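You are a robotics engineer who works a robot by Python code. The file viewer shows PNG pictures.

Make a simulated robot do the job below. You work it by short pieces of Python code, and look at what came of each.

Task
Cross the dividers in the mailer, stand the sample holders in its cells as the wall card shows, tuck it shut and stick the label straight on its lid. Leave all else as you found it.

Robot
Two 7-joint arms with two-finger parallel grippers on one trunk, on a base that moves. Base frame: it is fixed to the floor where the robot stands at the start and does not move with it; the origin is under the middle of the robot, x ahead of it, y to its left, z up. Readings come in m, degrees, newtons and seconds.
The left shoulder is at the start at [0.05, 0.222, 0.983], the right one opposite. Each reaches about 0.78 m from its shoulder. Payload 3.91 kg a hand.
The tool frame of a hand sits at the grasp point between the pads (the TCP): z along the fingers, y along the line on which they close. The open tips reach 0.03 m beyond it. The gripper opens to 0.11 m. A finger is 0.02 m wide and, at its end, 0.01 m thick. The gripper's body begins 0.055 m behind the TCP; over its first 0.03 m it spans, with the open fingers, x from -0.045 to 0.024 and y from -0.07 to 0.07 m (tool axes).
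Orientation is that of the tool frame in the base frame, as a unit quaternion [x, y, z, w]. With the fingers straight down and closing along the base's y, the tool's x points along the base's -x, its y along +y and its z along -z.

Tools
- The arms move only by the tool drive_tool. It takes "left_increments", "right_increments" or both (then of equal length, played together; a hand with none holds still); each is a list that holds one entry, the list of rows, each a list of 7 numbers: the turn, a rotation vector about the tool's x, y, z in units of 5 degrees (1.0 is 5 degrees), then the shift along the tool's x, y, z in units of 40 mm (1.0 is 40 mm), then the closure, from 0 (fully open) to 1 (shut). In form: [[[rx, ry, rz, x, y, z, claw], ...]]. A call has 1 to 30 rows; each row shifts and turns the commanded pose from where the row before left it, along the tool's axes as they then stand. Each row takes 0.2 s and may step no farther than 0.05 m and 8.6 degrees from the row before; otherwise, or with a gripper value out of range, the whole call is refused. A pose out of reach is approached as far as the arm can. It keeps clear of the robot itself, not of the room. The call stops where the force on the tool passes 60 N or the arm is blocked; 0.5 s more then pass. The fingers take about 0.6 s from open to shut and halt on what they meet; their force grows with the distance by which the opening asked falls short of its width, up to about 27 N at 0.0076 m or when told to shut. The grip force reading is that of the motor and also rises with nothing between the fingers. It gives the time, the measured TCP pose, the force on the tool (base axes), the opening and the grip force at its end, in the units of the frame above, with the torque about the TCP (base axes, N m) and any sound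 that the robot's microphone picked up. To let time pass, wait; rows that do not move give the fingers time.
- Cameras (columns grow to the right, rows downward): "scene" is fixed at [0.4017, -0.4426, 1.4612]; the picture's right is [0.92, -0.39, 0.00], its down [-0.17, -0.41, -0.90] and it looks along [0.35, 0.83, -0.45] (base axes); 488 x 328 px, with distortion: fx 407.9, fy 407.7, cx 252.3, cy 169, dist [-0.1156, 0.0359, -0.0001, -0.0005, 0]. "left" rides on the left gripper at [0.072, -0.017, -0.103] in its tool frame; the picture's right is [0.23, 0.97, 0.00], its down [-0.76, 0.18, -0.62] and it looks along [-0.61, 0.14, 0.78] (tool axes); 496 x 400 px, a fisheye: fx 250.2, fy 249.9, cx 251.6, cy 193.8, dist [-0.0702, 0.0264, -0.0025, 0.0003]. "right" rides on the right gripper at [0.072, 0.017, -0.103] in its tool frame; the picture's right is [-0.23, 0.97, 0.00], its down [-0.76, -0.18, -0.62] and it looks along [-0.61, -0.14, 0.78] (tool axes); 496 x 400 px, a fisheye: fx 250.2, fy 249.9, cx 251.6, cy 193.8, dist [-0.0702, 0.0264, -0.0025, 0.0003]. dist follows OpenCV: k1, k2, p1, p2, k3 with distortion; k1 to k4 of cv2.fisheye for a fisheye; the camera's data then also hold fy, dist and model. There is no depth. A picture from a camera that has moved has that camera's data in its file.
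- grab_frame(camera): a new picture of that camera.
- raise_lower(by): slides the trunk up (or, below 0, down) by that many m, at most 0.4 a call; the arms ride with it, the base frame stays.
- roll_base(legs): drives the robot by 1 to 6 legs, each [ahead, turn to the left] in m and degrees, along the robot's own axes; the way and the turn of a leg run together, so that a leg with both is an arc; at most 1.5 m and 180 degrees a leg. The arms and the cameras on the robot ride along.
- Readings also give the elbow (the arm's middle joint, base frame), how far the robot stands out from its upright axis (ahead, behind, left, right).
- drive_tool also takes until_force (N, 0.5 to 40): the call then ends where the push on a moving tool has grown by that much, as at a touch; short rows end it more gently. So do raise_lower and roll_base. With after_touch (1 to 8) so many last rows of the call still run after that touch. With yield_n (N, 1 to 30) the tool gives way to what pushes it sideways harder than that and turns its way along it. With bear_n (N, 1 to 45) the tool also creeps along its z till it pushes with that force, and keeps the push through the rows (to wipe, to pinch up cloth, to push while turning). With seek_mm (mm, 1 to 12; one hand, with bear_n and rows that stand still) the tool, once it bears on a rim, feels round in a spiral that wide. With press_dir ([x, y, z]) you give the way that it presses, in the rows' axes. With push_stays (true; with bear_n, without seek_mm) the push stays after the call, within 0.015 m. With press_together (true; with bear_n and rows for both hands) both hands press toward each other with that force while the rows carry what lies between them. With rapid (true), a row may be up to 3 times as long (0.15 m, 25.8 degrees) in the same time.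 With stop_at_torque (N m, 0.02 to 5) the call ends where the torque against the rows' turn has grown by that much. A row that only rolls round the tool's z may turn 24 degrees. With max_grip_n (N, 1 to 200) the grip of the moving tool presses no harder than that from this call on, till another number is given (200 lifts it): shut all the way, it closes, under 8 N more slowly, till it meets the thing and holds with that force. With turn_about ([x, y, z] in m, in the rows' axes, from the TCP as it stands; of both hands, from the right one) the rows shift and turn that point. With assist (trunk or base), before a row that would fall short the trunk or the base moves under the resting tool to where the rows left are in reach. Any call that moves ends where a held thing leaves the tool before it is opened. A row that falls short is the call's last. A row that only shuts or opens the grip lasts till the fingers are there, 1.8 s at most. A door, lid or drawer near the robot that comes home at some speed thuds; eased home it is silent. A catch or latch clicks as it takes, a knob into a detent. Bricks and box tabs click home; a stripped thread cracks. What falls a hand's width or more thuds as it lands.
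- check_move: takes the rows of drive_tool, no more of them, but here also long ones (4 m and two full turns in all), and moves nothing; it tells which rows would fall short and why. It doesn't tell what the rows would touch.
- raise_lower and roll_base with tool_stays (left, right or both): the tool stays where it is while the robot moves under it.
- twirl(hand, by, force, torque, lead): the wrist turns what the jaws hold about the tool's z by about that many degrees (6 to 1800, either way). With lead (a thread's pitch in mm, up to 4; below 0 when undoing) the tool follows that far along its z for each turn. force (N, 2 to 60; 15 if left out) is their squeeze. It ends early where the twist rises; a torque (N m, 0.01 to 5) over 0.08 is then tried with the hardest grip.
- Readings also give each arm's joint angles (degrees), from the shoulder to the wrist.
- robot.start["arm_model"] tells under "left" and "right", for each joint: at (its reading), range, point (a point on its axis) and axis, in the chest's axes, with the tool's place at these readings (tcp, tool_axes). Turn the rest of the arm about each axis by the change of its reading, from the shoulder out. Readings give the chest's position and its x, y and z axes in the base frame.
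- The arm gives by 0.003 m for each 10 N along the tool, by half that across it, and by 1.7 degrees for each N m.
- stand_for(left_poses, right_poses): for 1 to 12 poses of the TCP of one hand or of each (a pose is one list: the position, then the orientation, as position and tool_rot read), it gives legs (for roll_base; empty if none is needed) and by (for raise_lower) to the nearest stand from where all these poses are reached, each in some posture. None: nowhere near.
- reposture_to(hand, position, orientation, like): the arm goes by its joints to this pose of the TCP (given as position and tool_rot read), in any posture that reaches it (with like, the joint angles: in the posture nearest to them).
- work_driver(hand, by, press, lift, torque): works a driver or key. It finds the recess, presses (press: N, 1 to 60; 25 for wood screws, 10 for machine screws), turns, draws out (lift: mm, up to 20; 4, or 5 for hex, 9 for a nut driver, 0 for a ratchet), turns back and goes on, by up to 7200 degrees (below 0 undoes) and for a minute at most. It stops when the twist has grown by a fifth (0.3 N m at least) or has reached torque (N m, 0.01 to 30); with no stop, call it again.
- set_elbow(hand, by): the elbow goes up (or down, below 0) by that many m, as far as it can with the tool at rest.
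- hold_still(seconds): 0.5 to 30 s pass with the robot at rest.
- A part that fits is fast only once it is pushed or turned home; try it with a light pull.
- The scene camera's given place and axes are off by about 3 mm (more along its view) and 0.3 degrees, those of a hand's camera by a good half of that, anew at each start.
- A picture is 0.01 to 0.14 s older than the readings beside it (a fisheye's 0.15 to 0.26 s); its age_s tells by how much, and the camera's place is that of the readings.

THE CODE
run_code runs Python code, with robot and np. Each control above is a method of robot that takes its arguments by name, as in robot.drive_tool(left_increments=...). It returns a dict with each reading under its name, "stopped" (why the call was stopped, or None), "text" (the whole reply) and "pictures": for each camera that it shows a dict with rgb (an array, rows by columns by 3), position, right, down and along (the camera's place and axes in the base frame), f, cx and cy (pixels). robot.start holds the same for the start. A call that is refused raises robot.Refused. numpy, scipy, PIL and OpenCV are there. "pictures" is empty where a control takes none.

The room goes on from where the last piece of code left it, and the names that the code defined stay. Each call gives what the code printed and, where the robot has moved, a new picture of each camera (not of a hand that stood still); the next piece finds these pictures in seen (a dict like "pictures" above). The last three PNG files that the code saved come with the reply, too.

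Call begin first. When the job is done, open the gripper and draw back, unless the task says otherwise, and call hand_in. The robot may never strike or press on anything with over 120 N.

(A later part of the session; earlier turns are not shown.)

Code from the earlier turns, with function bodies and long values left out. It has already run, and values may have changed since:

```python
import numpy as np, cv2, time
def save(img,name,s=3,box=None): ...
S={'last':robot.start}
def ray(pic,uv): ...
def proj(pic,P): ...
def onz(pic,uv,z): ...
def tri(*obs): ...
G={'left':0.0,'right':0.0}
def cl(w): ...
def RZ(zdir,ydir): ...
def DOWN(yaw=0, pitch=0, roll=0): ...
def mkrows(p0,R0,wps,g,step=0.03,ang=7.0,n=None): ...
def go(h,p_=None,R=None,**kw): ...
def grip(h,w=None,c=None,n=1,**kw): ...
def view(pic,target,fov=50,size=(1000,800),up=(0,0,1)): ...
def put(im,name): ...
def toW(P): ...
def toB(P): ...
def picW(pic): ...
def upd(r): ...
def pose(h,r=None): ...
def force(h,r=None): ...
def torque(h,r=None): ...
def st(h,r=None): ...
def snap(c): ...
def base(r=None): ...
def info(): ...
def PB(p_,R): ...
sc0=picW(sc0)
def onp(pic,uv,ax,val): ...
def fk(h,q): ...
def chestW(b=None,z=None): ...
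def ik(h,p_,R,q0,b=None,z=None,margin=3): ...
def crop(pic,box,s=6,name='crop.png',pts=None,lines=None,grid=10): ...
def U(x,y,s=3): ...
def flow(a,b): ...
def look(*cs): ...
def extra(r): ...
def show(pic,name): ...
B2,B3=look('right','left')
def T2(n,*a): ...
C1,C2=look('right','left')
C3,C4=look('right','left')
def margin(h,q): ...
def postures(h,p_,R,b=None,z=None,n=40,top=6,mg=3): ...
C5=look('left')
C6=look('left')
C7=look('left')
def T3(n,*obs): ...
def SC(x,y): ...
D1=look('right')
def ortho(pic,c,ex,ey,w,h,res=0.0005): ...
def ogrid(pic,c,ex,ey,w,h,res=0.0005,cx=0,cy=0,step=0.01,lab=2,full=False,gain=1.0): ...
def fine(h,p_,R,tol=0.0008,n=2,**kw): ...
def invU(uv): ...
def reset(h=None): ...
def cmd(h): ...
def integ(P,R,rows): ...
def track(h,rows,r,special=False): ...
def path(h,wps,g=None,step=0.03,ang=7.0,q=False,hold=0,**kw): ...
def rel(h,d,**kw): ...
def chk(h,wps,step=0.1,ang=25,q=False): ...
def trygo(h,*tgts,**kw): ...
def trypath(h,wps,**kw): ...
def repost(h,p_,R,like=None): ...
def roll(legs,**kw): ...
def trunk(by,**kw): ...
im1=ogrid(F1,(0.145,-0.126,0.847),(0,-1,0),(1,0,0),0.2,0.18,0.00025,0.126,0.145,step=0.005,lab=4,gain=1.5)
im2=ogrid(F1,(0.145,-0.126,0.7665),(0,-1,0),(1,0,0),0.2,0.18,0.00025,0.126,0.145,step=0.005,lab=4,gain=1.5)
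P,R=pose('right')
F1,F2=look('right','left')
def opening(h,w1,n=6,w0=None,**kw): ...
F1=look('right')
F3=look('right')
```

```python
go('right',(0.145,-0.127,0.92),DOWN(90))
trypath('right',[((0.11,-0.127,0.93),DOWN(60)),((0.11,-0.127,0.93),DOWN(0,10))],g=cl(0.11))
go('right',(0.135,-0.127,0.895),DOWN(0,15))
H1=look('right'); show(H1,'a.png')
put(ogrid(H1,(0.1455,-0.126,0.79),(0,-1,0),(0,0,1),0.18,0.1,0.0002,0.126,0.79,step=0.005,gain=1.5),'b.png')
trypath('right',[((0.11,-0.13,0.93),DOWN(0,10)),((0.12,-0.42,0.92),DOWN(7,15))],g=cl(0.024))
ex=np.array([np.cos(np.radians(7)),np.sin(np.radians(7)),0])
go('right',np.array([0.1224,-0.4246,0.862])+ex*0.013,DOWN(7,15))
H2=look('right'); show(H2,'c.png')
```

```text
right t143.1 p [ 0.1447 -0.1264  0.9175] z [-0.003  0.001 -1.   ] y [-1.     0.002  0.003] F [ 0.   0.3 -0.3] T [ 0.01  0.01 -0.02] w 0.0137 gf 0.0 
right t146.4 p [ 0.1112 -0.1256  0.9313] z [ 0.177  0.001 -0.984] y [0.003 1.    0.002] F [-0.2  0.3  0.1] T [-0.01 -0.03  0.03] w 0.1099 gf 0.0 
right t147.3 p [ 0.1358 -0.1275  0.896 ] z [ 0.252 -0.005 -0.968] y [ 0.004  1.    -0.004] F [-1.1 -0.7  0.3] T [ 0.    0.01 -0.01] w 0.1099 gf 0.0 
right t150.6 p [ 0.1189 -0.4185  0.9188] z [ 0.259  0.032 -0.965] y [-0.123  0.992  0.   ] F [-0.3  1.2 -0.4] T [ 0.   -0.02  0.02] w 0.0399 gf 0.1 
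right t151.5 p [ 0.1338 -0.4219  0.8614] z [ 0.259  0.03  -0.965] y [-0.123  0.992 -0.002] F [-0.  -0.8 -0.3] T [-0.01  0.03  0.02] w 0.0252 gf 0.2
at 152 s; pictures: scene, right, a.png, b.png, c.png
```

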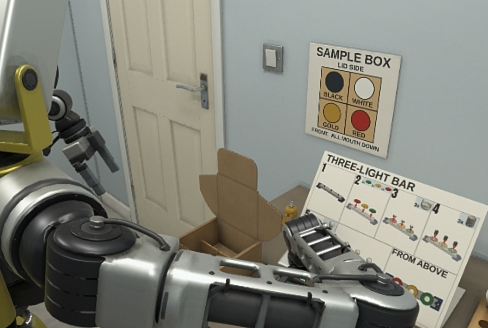

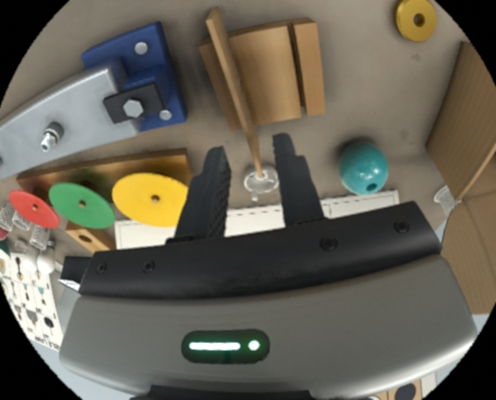

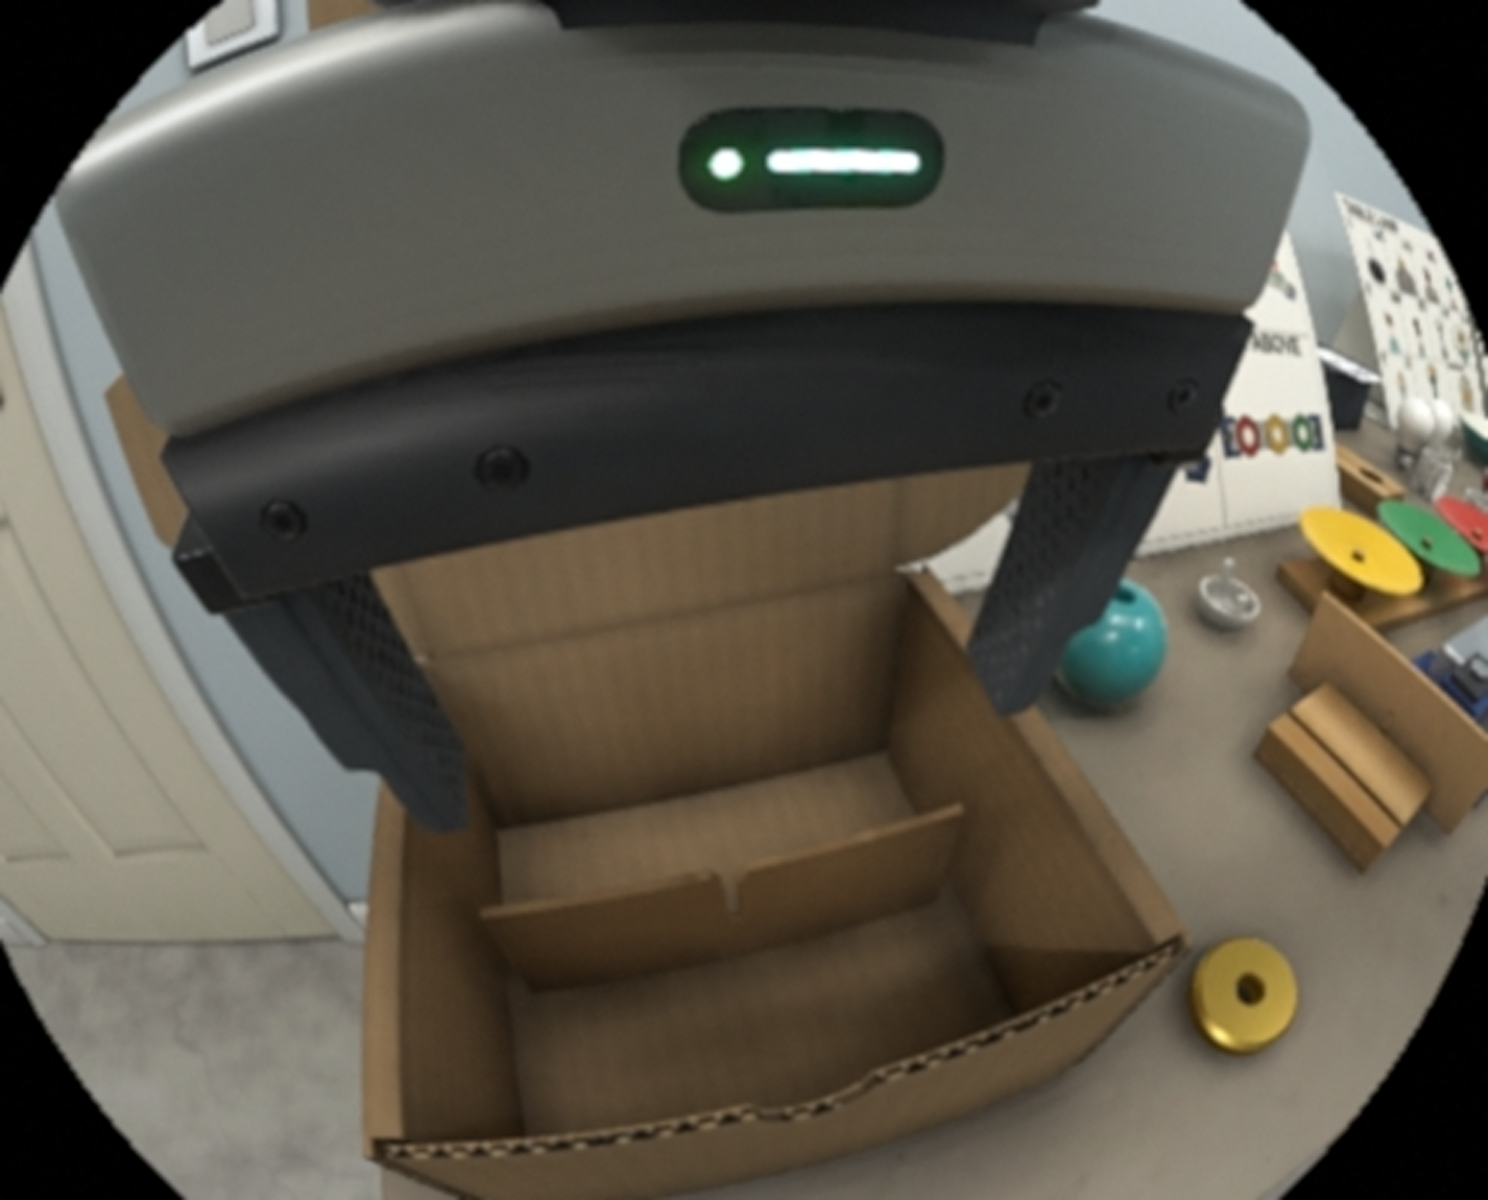

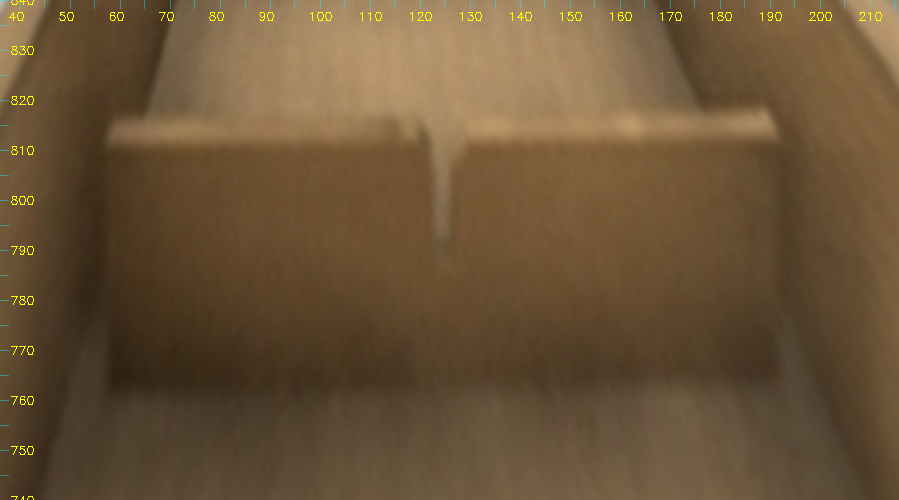

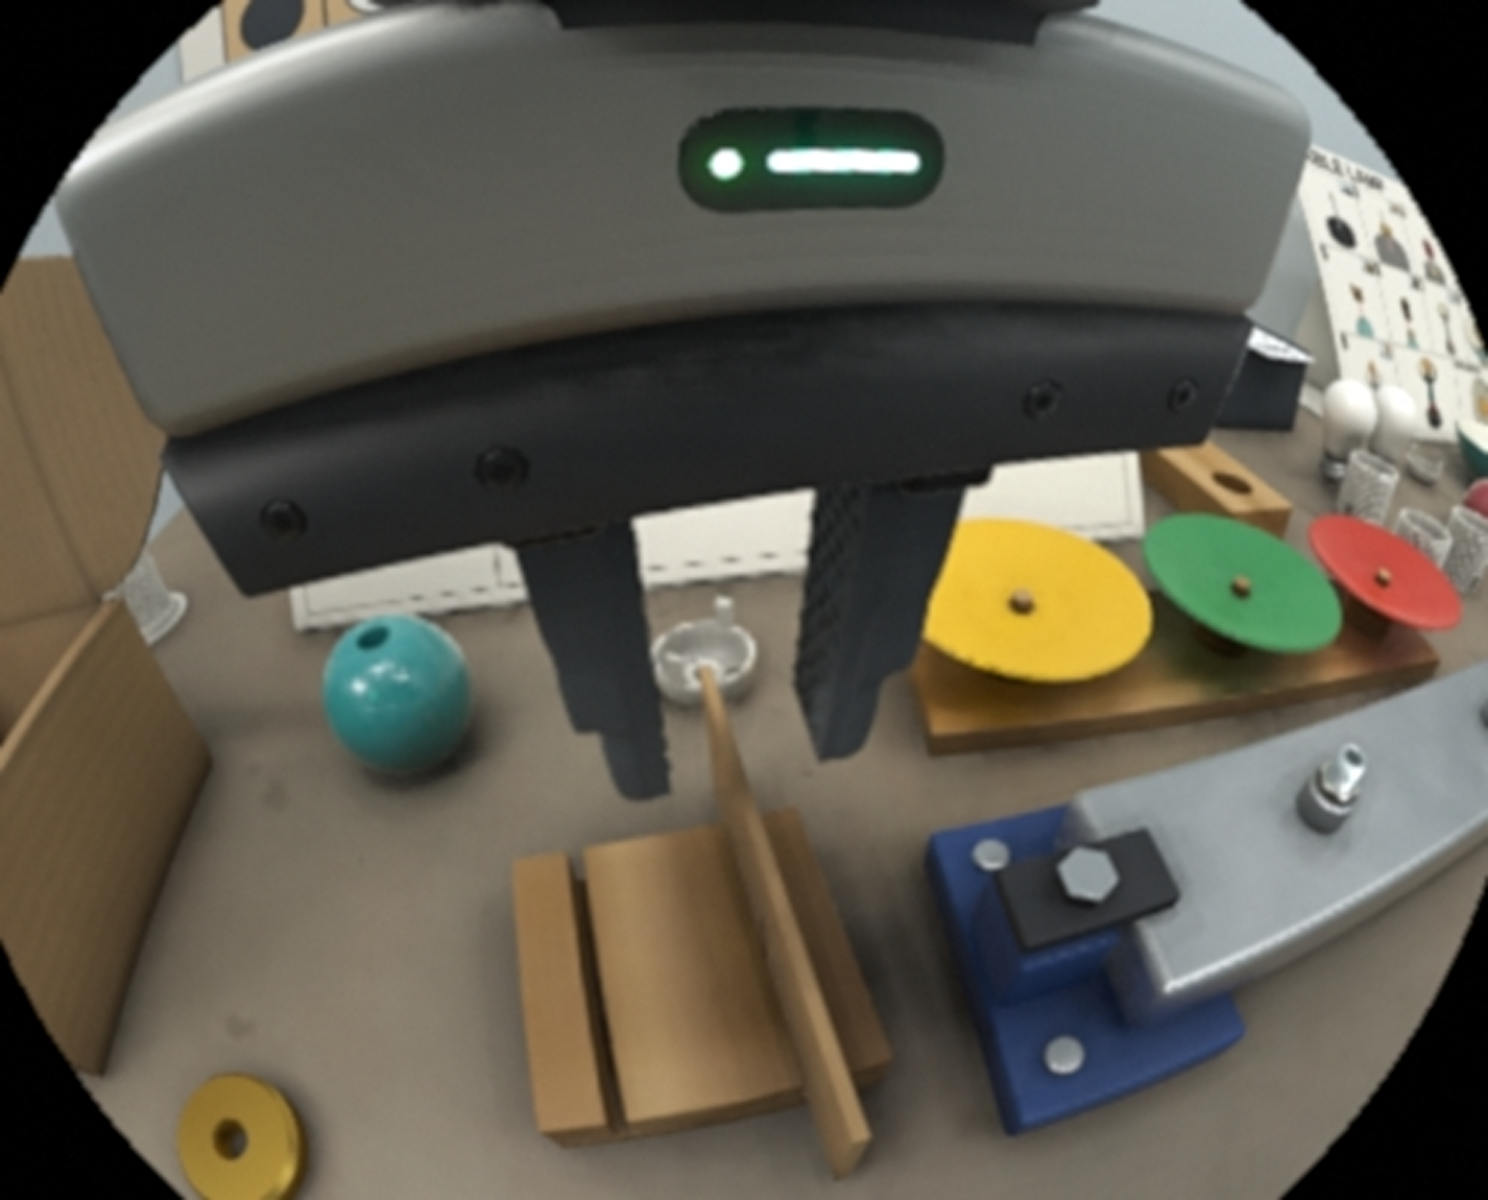

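```python
e2=onz(H2,[U(706,670),U(862,1140)],0.8153); print(e2,e2.mean(0),np.degrees(np.arctan2(*(e2[0]-e2[1])[1::-1])))
c2=e2.mean(0)
go('right',np.array([c2[0],c2[1],0.8255])+ex*0.015,DOWN(7,15),step=0.01,hold=2)
grip('right',c=1.0,max_grip_n=22)
upd(robot.hold_still(seconds=0.5)); st('right'); PG,RG=pose('right')
rel('right',(0,0,0.045),step=0.008,hold=2)
H3=look('right'); show(H3,'a.png')
P,R=pose('right'); print('near end in hand',R.inv().apply(onz(H3,U(850,1100),P[2]-0.0102)-P))
```

```text
[[ 0.1836 -0.4173  0.8153]
 [ 0.0594 -0.4329  0.8153]] [ 0.1215 -0.4251  0.8153] 7.17491817340294
right t153.3 p [ 0.1355 -0.4226  0.8258] z [ 0.259  0.032 -0.965] y [-0.123  0.992  0.   ] F [ 0.6 -0.4  0.8] T [-0.03 -0.01 -0.02] w 0.0243 gf 0.0 
right t154.3 p [ 0.1358 -0.423   0.8258] z [ 0.259  0.032 -0.965] y [-0.123  0.992  0.   ] F [-0.3  0.1  0. ] T [0.03 0.03 0.03] w 0.0023 gf 27.0 
right t154.8 p [ 0.1358 -0.423   0.8258] z [ 0.259  0.032 -0.965] y [-0.123  0.992  0.   ] F [-0.1  0.6  0.7] T [ 0.    0.01 -0.01] w 0.0019 gf 27.3 
right t156.5 p [ 0.136  -0.4244  0.8709] z [ 0.261  0.032 -0.965] y [-0.123  0.992 -0.   ] F [ 1.   0.1 -0.9] T [-0.   -0.01  0.01] w 0.0019 gf 27.3 
near end in hand [ 0.0752  0.0036 -0.0098]
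at 157 s; pictures: scene, right, a.png
```

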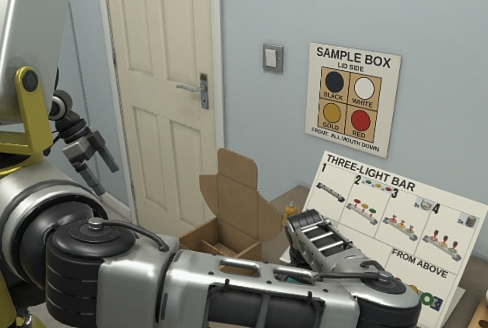

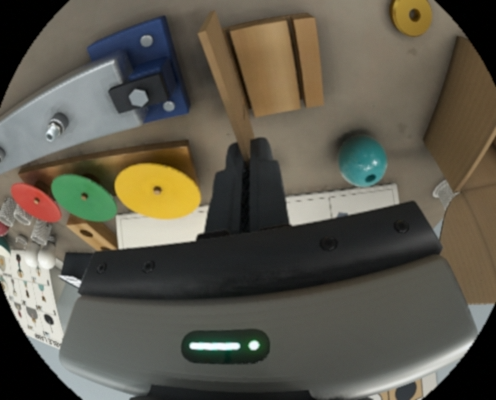

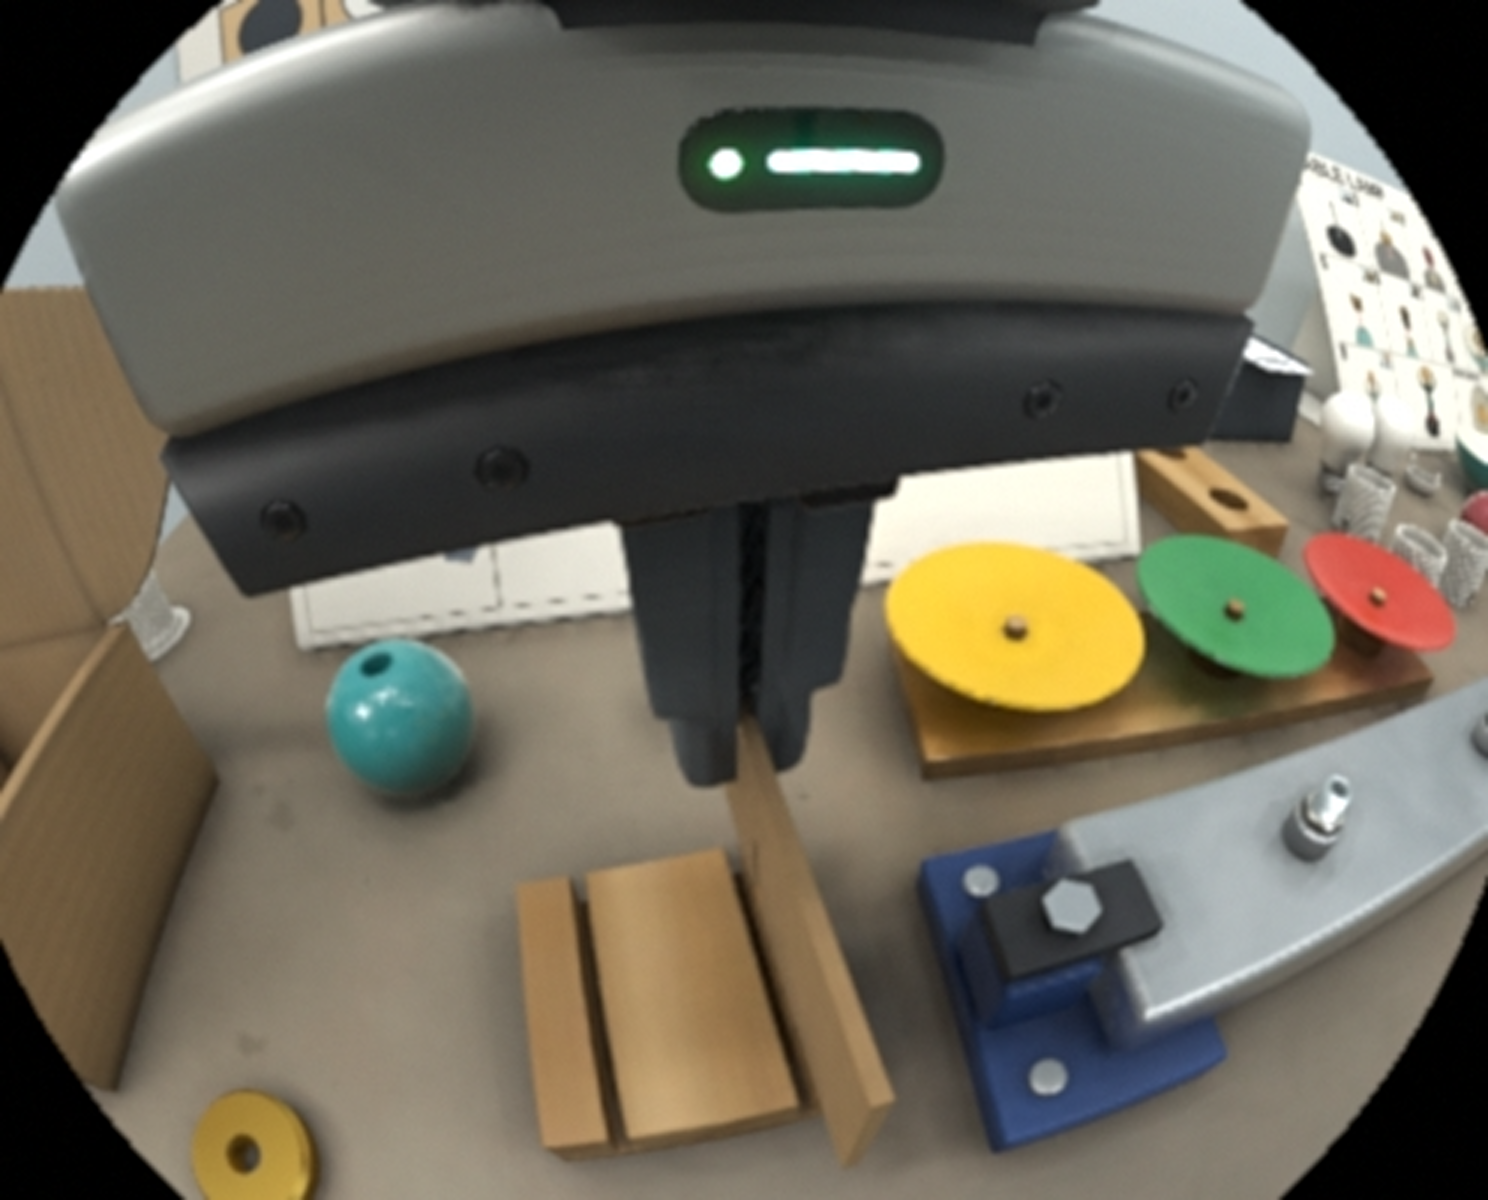

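```python
trypath('right',[((0.136,-0.424,0.94),DOWN(7,15)),((0.14,-0.125,0.94),DOWN(0,15))])
go('right',(0.16,-0.1252,0.925),DOWN(0.1,15),hold=1)
trypath('left',[((0.1,0.1,0.97),DOWN(-90,20)),((0.163,0.075,0.945),DOWN(-90,20))],g=cl(0.08))
go('right',(0.1605,-0.1252,0.882),DOWN(0.1,15),step=0.008,hold=2)
H4,H5=look('right','left'); show(H4,'a.png'); show(H5,'b.png')
put(ogrid(H5,(0.146,-0.1237,0.84),(-1,0,0),(0,0,1),0.16,0.1,0.0002,-0.146,0.84,step=0.005,gain=1.5),'c.png'); print(H5['position'])
```

```text
right t160.1 p [ 0.142  -0.1237  0.9385] z [ 0.261 -0.003 -0.965] y [ 0.008  1.    -0.001] F [-0.4  0.3 -0.9] T [ 0.01  0.02 -0.02] w 0.0019 gf 27.1 
right t160.9 p [ 0.1616 -0.1264  0.9241] z [ 0.264  0.003 -0.965] y [0.001 1.    0.003] F [-0.6 -0.8 -0.6] T [-0.02  0.01 -0.01] w 0.0019 gf 26.9 
left t163.4 p [0.164  0.0756 0.9451] z [-0.    -0.346 -0.938] y [ 1.    -0.001  0.   ] F [0.8 1.3 0.1] T [0.   0.   0.02] w 0.0803 gf 0.0 
right t165.1 p [ 0.1595 -0.1254  0.8826] z [ 0.264  0.001 -0.965] y [0.003 1.    0.002] F [-0.5 -0.6  0. ] T [0.03 0.05 0.  ] w 0.0019 gf 27.3 
[0.146  0.1777 1.0176]
at 166 s; pictures: scene, right, left, a.png, b.png, c.png
```

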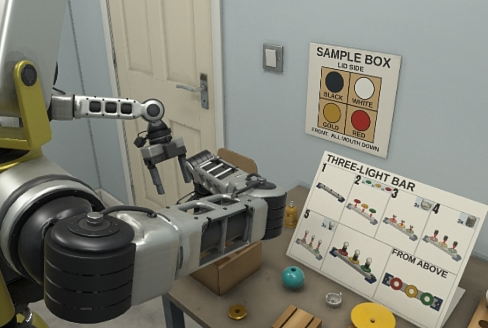

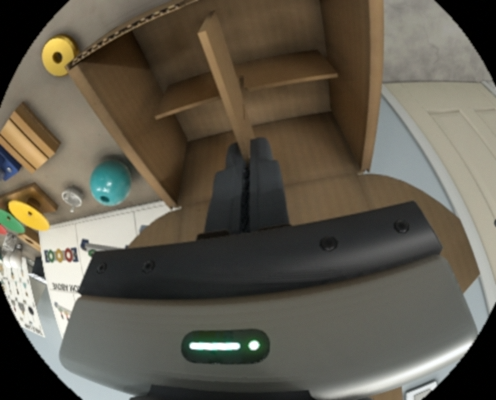

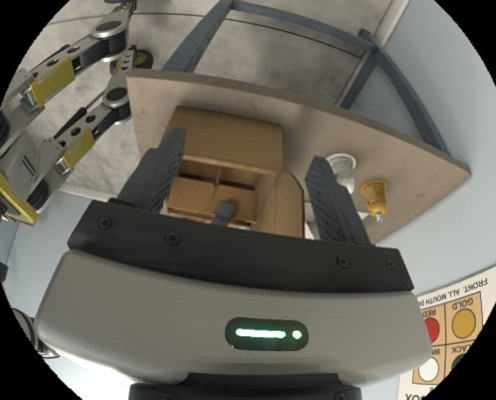

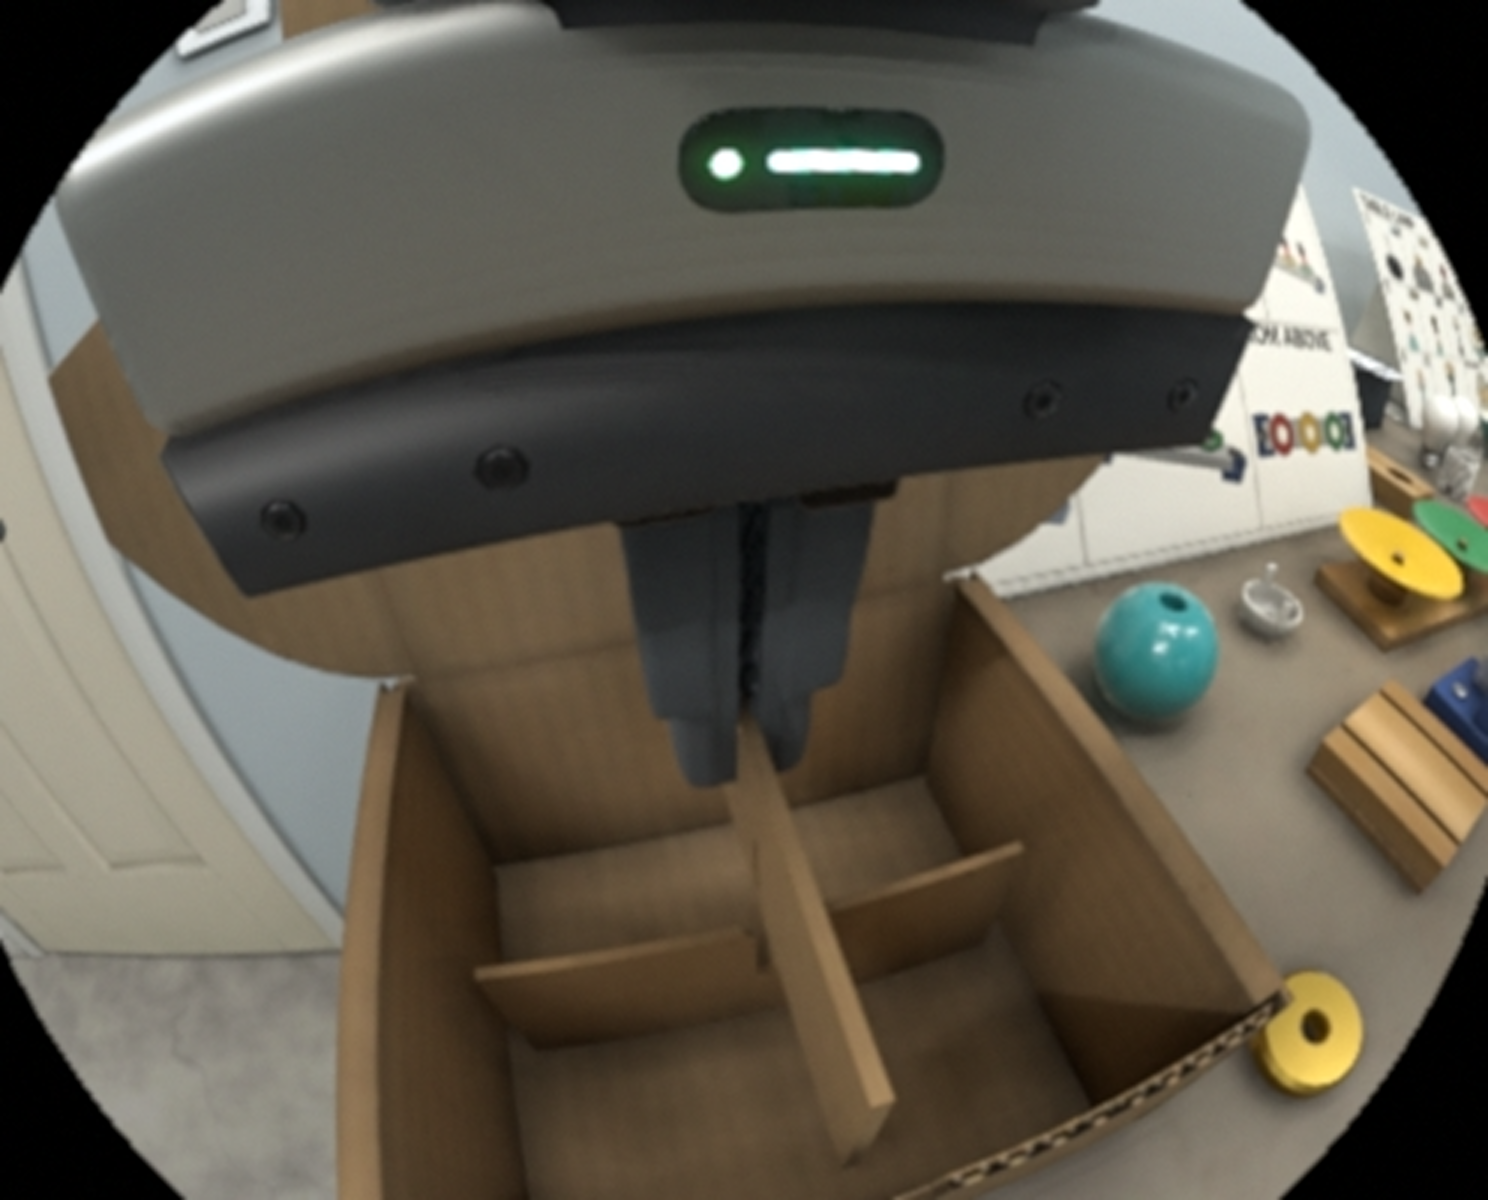

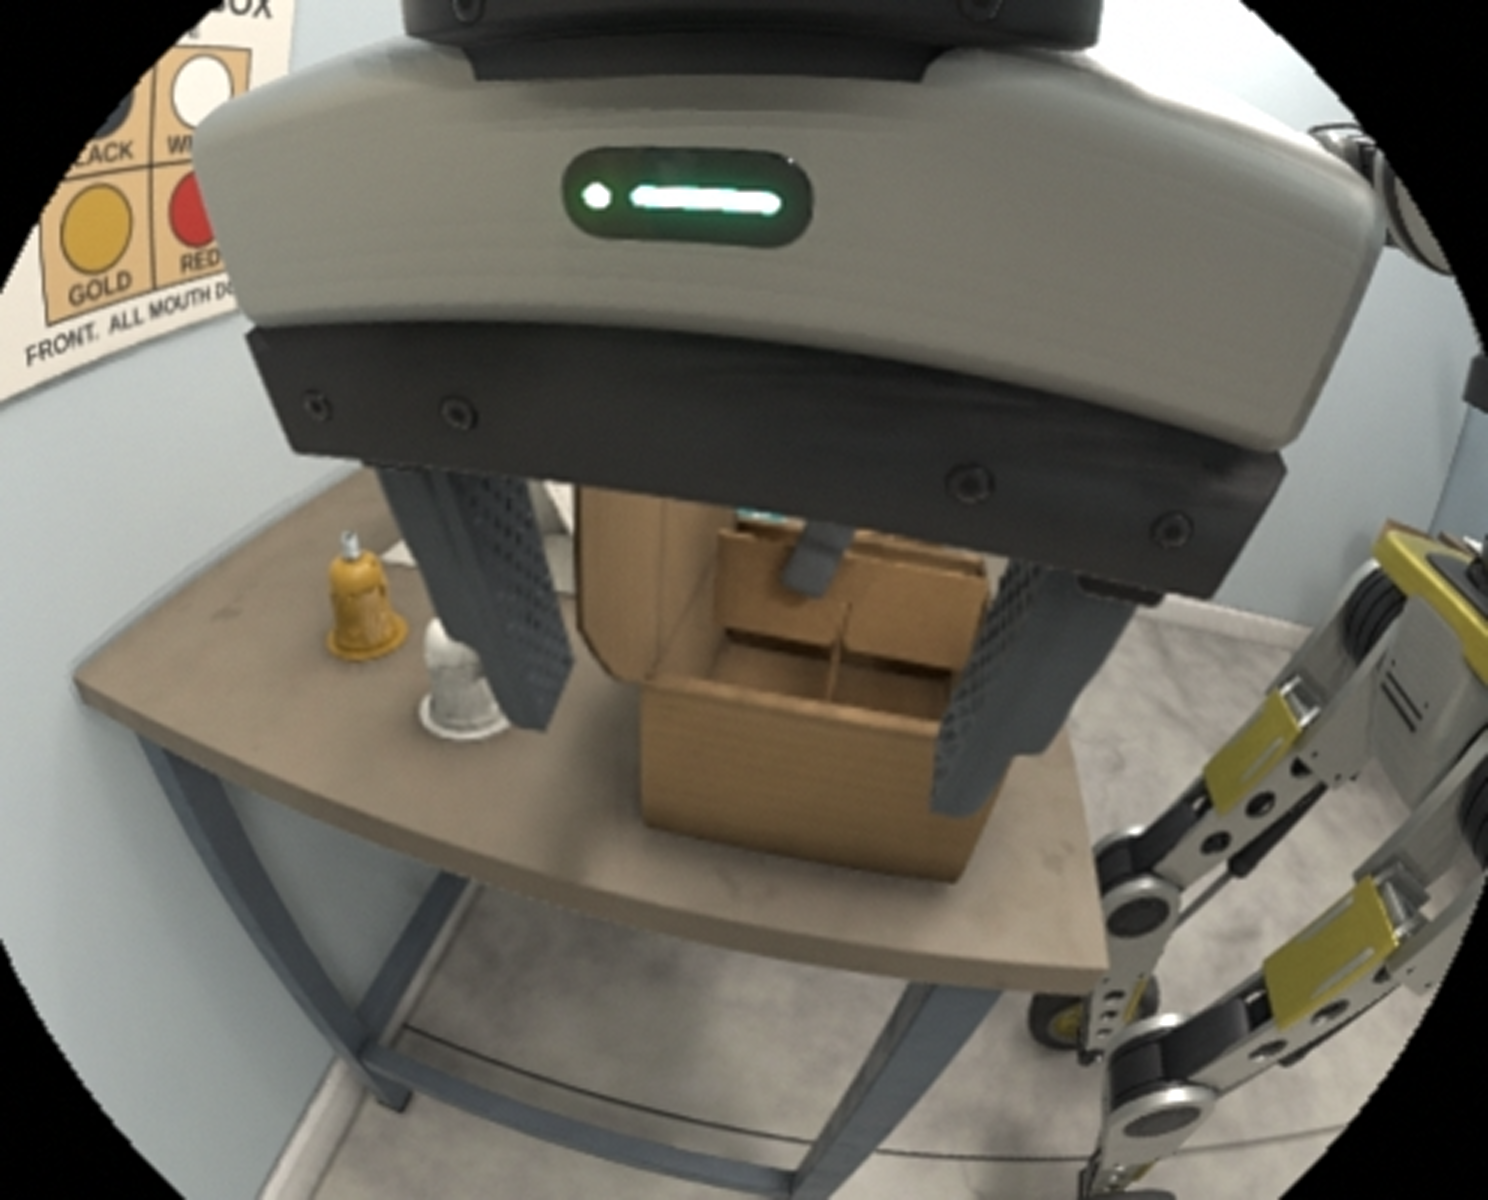

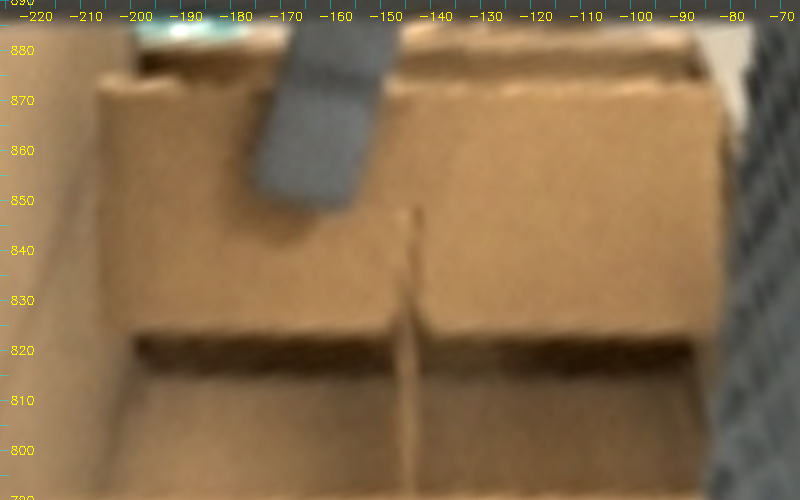

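```python
e1=onz(H4,[U(477,974),U(1021,847)],0.8128); print(e1,e1.mean(0))
P,R=pose('right'); print('d2 near top',onz(H4,U(883,1101),P[2]-0.0105),'tcp',P, 'cmd',cmd('right')[0])
y1=e1.mean(0)[1]; dy=y1-onz(H4,U(883,1101),P[2]-0.0105)[1]; print('dy',dy)
rel('right',(0.0008,float(np.clip(dy,-0.002,0.002)),-0.004),step=0.002)
r=rel('right',(0,0,-0.024),step=0.002,until_force=2.0)
H4,H5=look('right','left'); crop(H4,(140,0,360,160),5,'a.png')
put(ogrid(H5,(0.146,-0.1237,0.82),(-1,0,0),(0,0,1),0.16,0.1,0.0002,-0.146,0.82,step=0.005,gain=1.5),'c.png')
```

```text
[[ 0.1439 -0.058   0.8128]
 [ 0.1449 -0.1915  0.8128]] [ 0.1444 -0.1248  0.8128]
d2 near top [ 0.0814 -0.1256  0.8722] tcp [ 0.1593 -0.1254  0.8827] cmd [ 0.1603 -0.1252  0.8821]
dy 0.000828900379341746
right t166.4 p [ 0.1614 -0.1245  0.8785] z [ 0.264  0.001 -0.965] y [0.003 1.    0.002] F [0.3 0.2 0.6] T [-0.02 -0.02 -0.01] w 0.0019 gf 27.1 
right t169.2 p [ 0.1623 -0.1249  0.8531] z [ 0.264  0.001 -0.965] y [0.003 1.    0.002] F [ 0.1 -0.2 -0.8] T [ 0.01 -0.    0.01] w 0.0019 gf 26.7
at 170 s; pictures: scene, right, a.png, c.png
```

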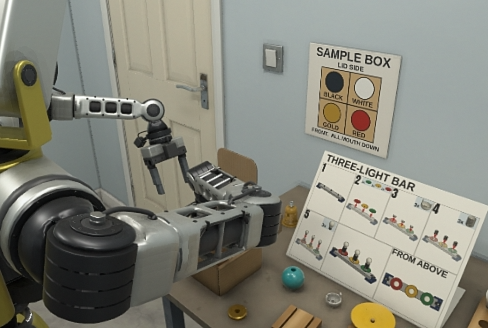

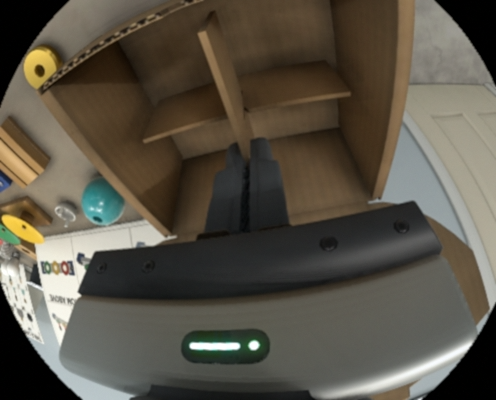

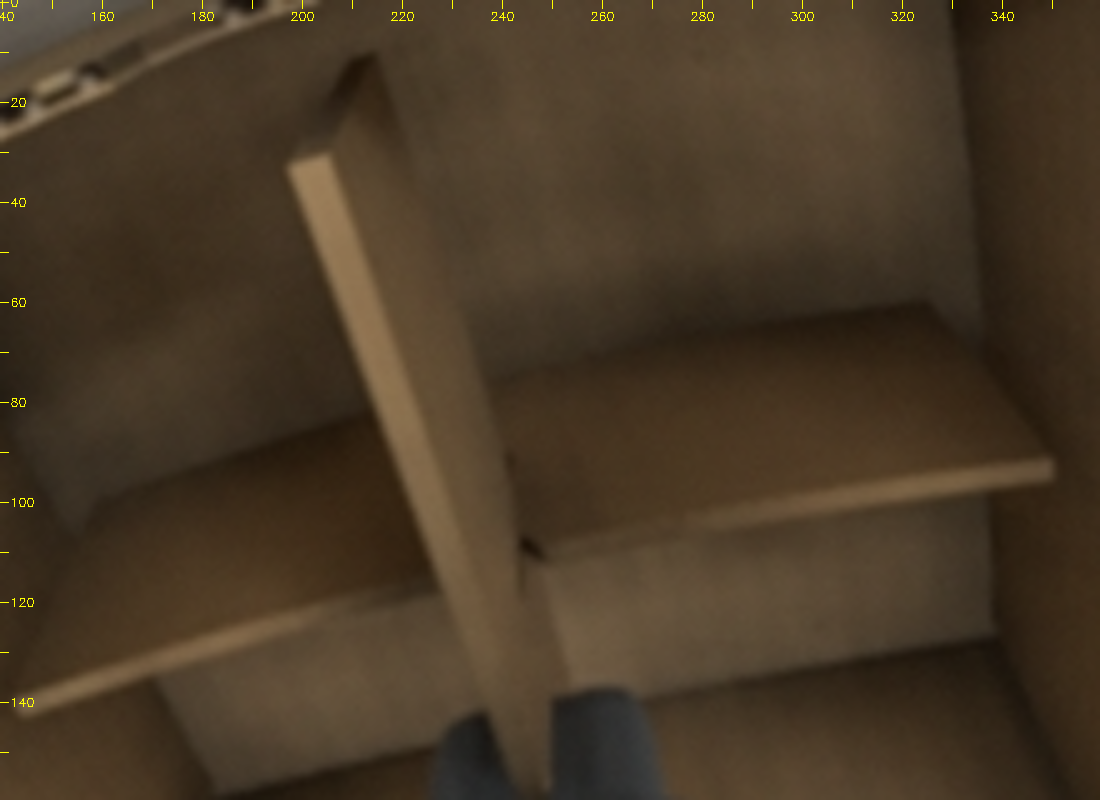

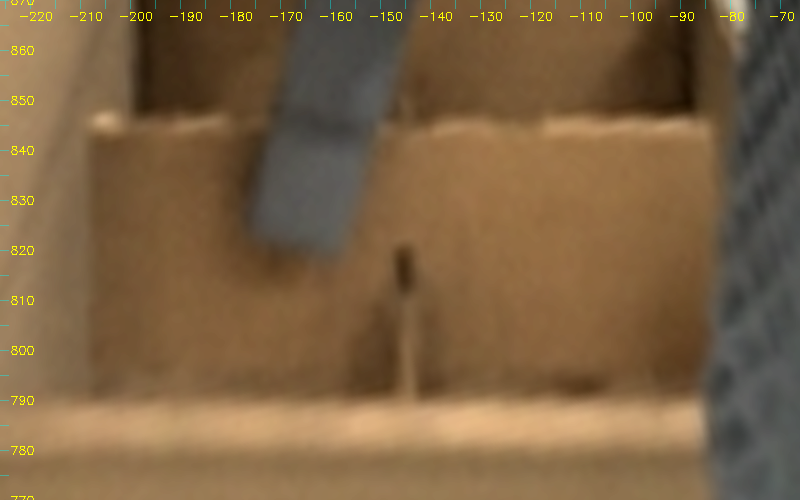

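```python
r=rel('right',(-0.0003,0,-0.036),step=0.0015,until_force=5.0)
H4,H5=look('right','left'); st('right'); crop(H4,(120,0,380,190),4,'a.png')
put(ogrid(H5,(0.146,-0.1237,0.82),(-1,0,0),(0,0,1),0.16,0.1,0.0002,-0.146,0.82,step=0.005,gain=1.5),'c.png')
```

```text
>> stopped in row 25 (right hand): the force on the tool changed by as much as was asked; the commanded pose now lies on the row's line, as far along as the tool got
right t175.2 p [ 0.1621 -0.1246  0.8232] z [ 0.262  0.001 -0.965] y [0.003 1.    0.002] F [-0.4  0.1  0.8] T [ 0.03 -0.01  0.01] w 0.0019 gf 26.8 STOP:stopped in row 25 (right hand): the force on the tool changed by as much as was asked; the commanded pose now lies on the row's line, as far along as the tool got
right t175.8 p [ 0.1622 -0.1246  0.8232] z [ 0.264  0.001 -0.965] y [0.003 1.    0.002] F [ 0.1 -0.   0.1] T [ 0.01  0.03 -0.03] w 0.0019 gf 26.9
at 176 s; pictures: scene, right, a.png, c.png
```

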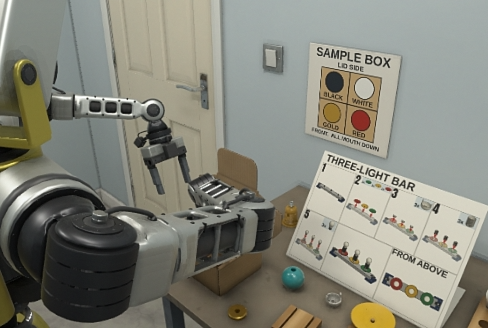

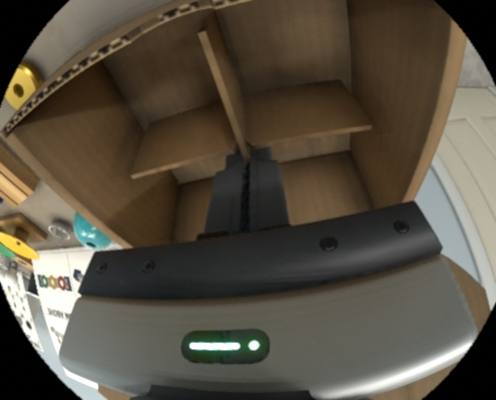

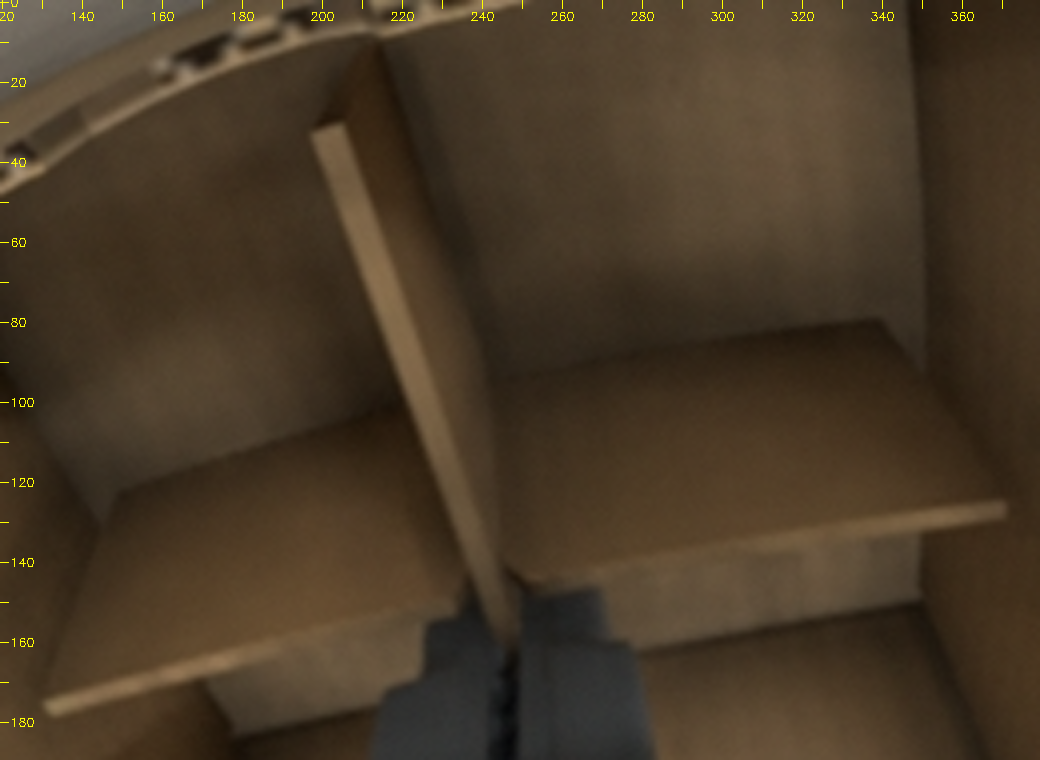

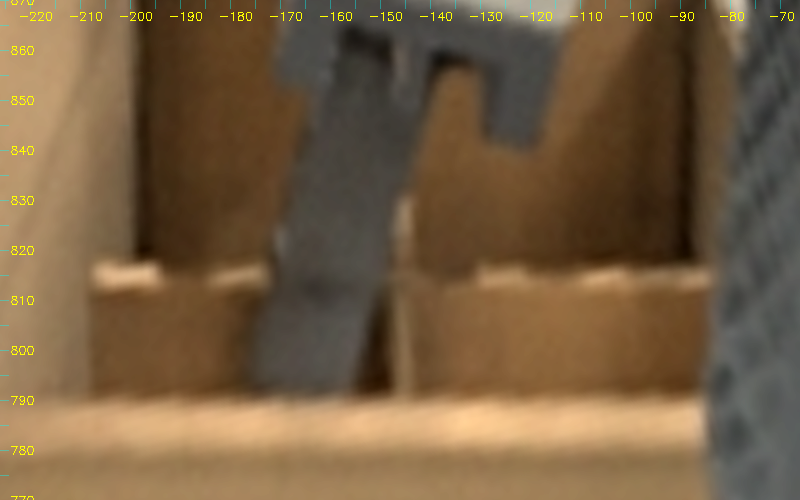

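```python
gt=T2('gold top',H5,(349,535),B3,(739,812),C2,(705,517),D1,(1242,760))
gb=T2('gold base',H5,(367,636),B3,(733,868),C2,(707,571))
wb=T2('white base',B3,(802,980),C3,(663,531)); wt=T2('white top',B3,(816,936),C2,(729,616))
def sideview(pic,c,w=0.1,h=0.11,res=0.0002,gain=1.0):
    d=np.array(c)-pic['position']; d[2]=0; d/=np.linalg.norm(d); ex_=np.array([d[1],-d[0],0])
    return ogrid(pic,c,ex_,(0,0,1),w,h,res,0,c[2],step=0.005,gain=gain)
put(np.hstack([sideview(H5,(gt[0],gt[1],0.795)),sideview(D1,(gt[0],gt[1],0.795)),sideview(sc0,(gt[0],gt[1],0.795))]),'a.png')
put(ogrid(B3,(0.39,-0.11,0.763),(0,-1,0),(1,0,0),0.16,0.2,0.00025,0.11,0.39,step=0.005,lab=4),'b.png')
```

```text
gold top [ 0.4344 -0.1316  0.8326] [1.4, 1.4, 3.6, 2.8]
gold base [ 0.4357 -0.1331  0.7588] [1.1, 1.0, 1.1]
white base [ 0.3358 -0.0927  0.7621] [2.2, 2.2]
white top [ 0.3358 -0.0945  0.8239] [0.3, 0.3]
at 176 s; pictures: a.png, b.png
```

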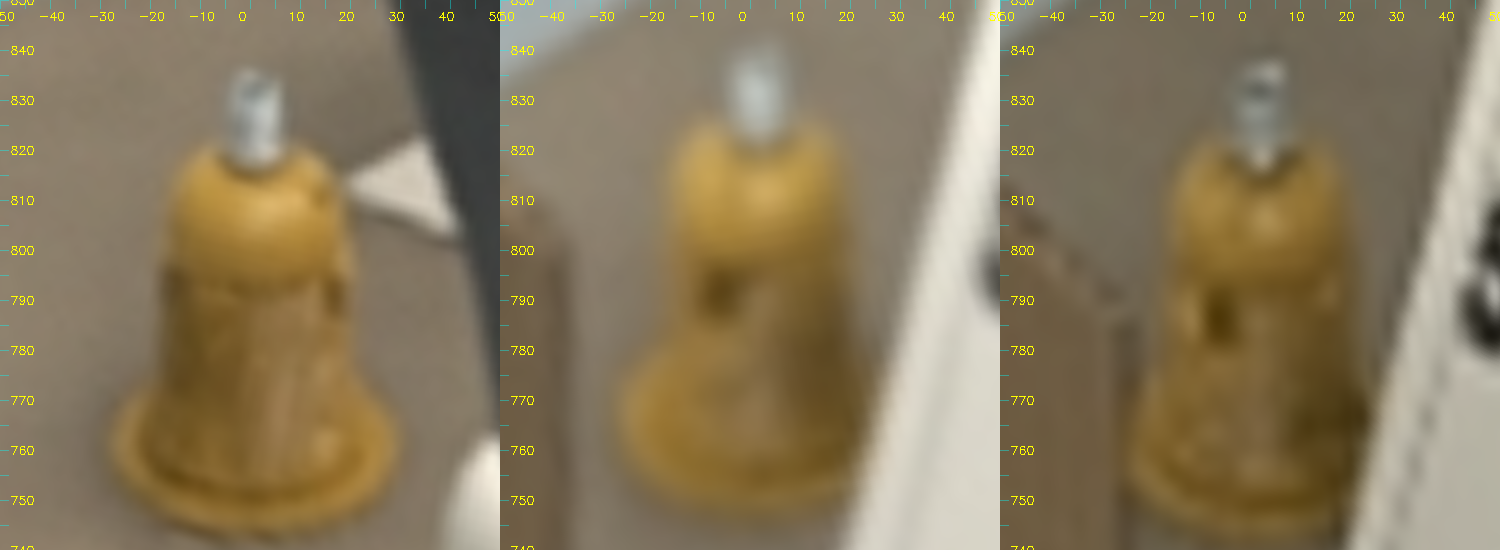

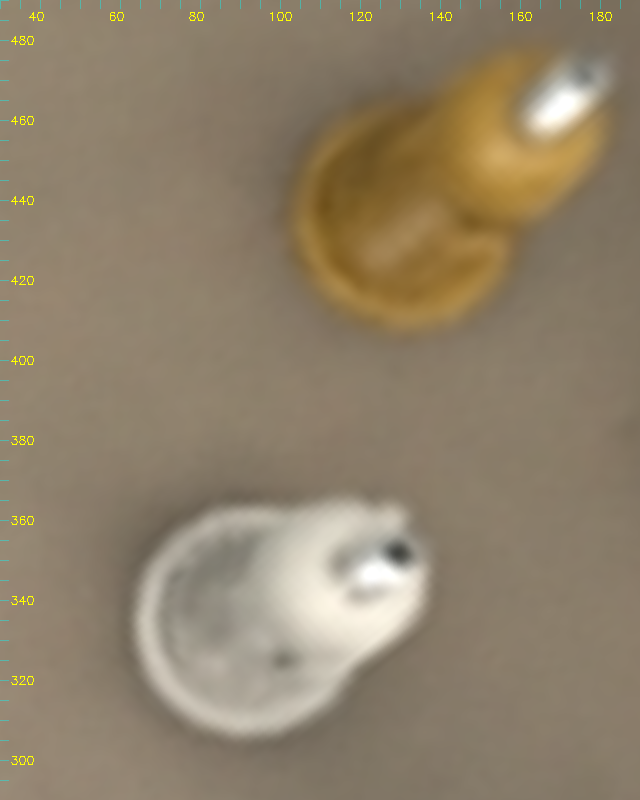

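```python
rel('right',(0.002,-0.0015,0.0003),step=0.001,hold=1)
opening('right',0.014,n=3)
rel('right',(-0.002,0,0.05),step=0.008)
go('right',(0.135,-0.127,0.91),DOWN(0,5),g=cl(0.11))
go('left',(0.05,0.1,1.0),DOWN(-60,15),g=0)
H6=look('right'); show(H6,'a.png')
put(ogrid(H6,(0.145,-0.126,0.813),(0,-1,0),(1,0,0),0.2,0.18,0.00025,0.126,0.145,step=0.005,lab=4,gain=1.5),'b.png')
```

```text
right t176.7 p [ 0.1631 -0.127   0.8232] z [ 0.262  0.001 -0.965] y [0.003 1.    0.002] F [-0.1  0.3  0.8] T [ 0.01  0.01 -0.01] w 0.0019 gf 27.0 
right t178.0 p [ 0.1629 -0.1265  0.8232] z [ 0.259 -0.004 -0.966] y [ 0.001  1.    -0.003] F [ 0.4  0.1 -0.4] T [ 0.02 -0.01 -0.02] w 0.0144 gf 0.1 
right t179.8 p [ 0.1601 -0.126   0.8752] z [ 0.259 -0.004 -0.966] y [ 0.001  1.    -0.003] F [ 0.5 -0.8 -0.3] T [ 0.01  0.02 -0.02] w 0.0144 gf 0.1 
right t180.8 p [ 0.1346 -0.1266  0.9095] z [ 0.081 -0.001 -0.997] y [-0.003  1.    -0.001] F [0.7 0.7 0.4] T [-0.02  0.02 -0.01] w 0.1099 gf 0.0 
left t182.3 p [0.0483 0.0995 1.0012] z [ 0.129 -0.227 -0.965] y [ 0.864  0.503 -0.002] F [ 0.5 -0.  -0.6] T [ 0.01  0.01 -0.02] w 0.11 gf 0.1
at 183 s; pictures: scene, right, left, a.png, b.png
```

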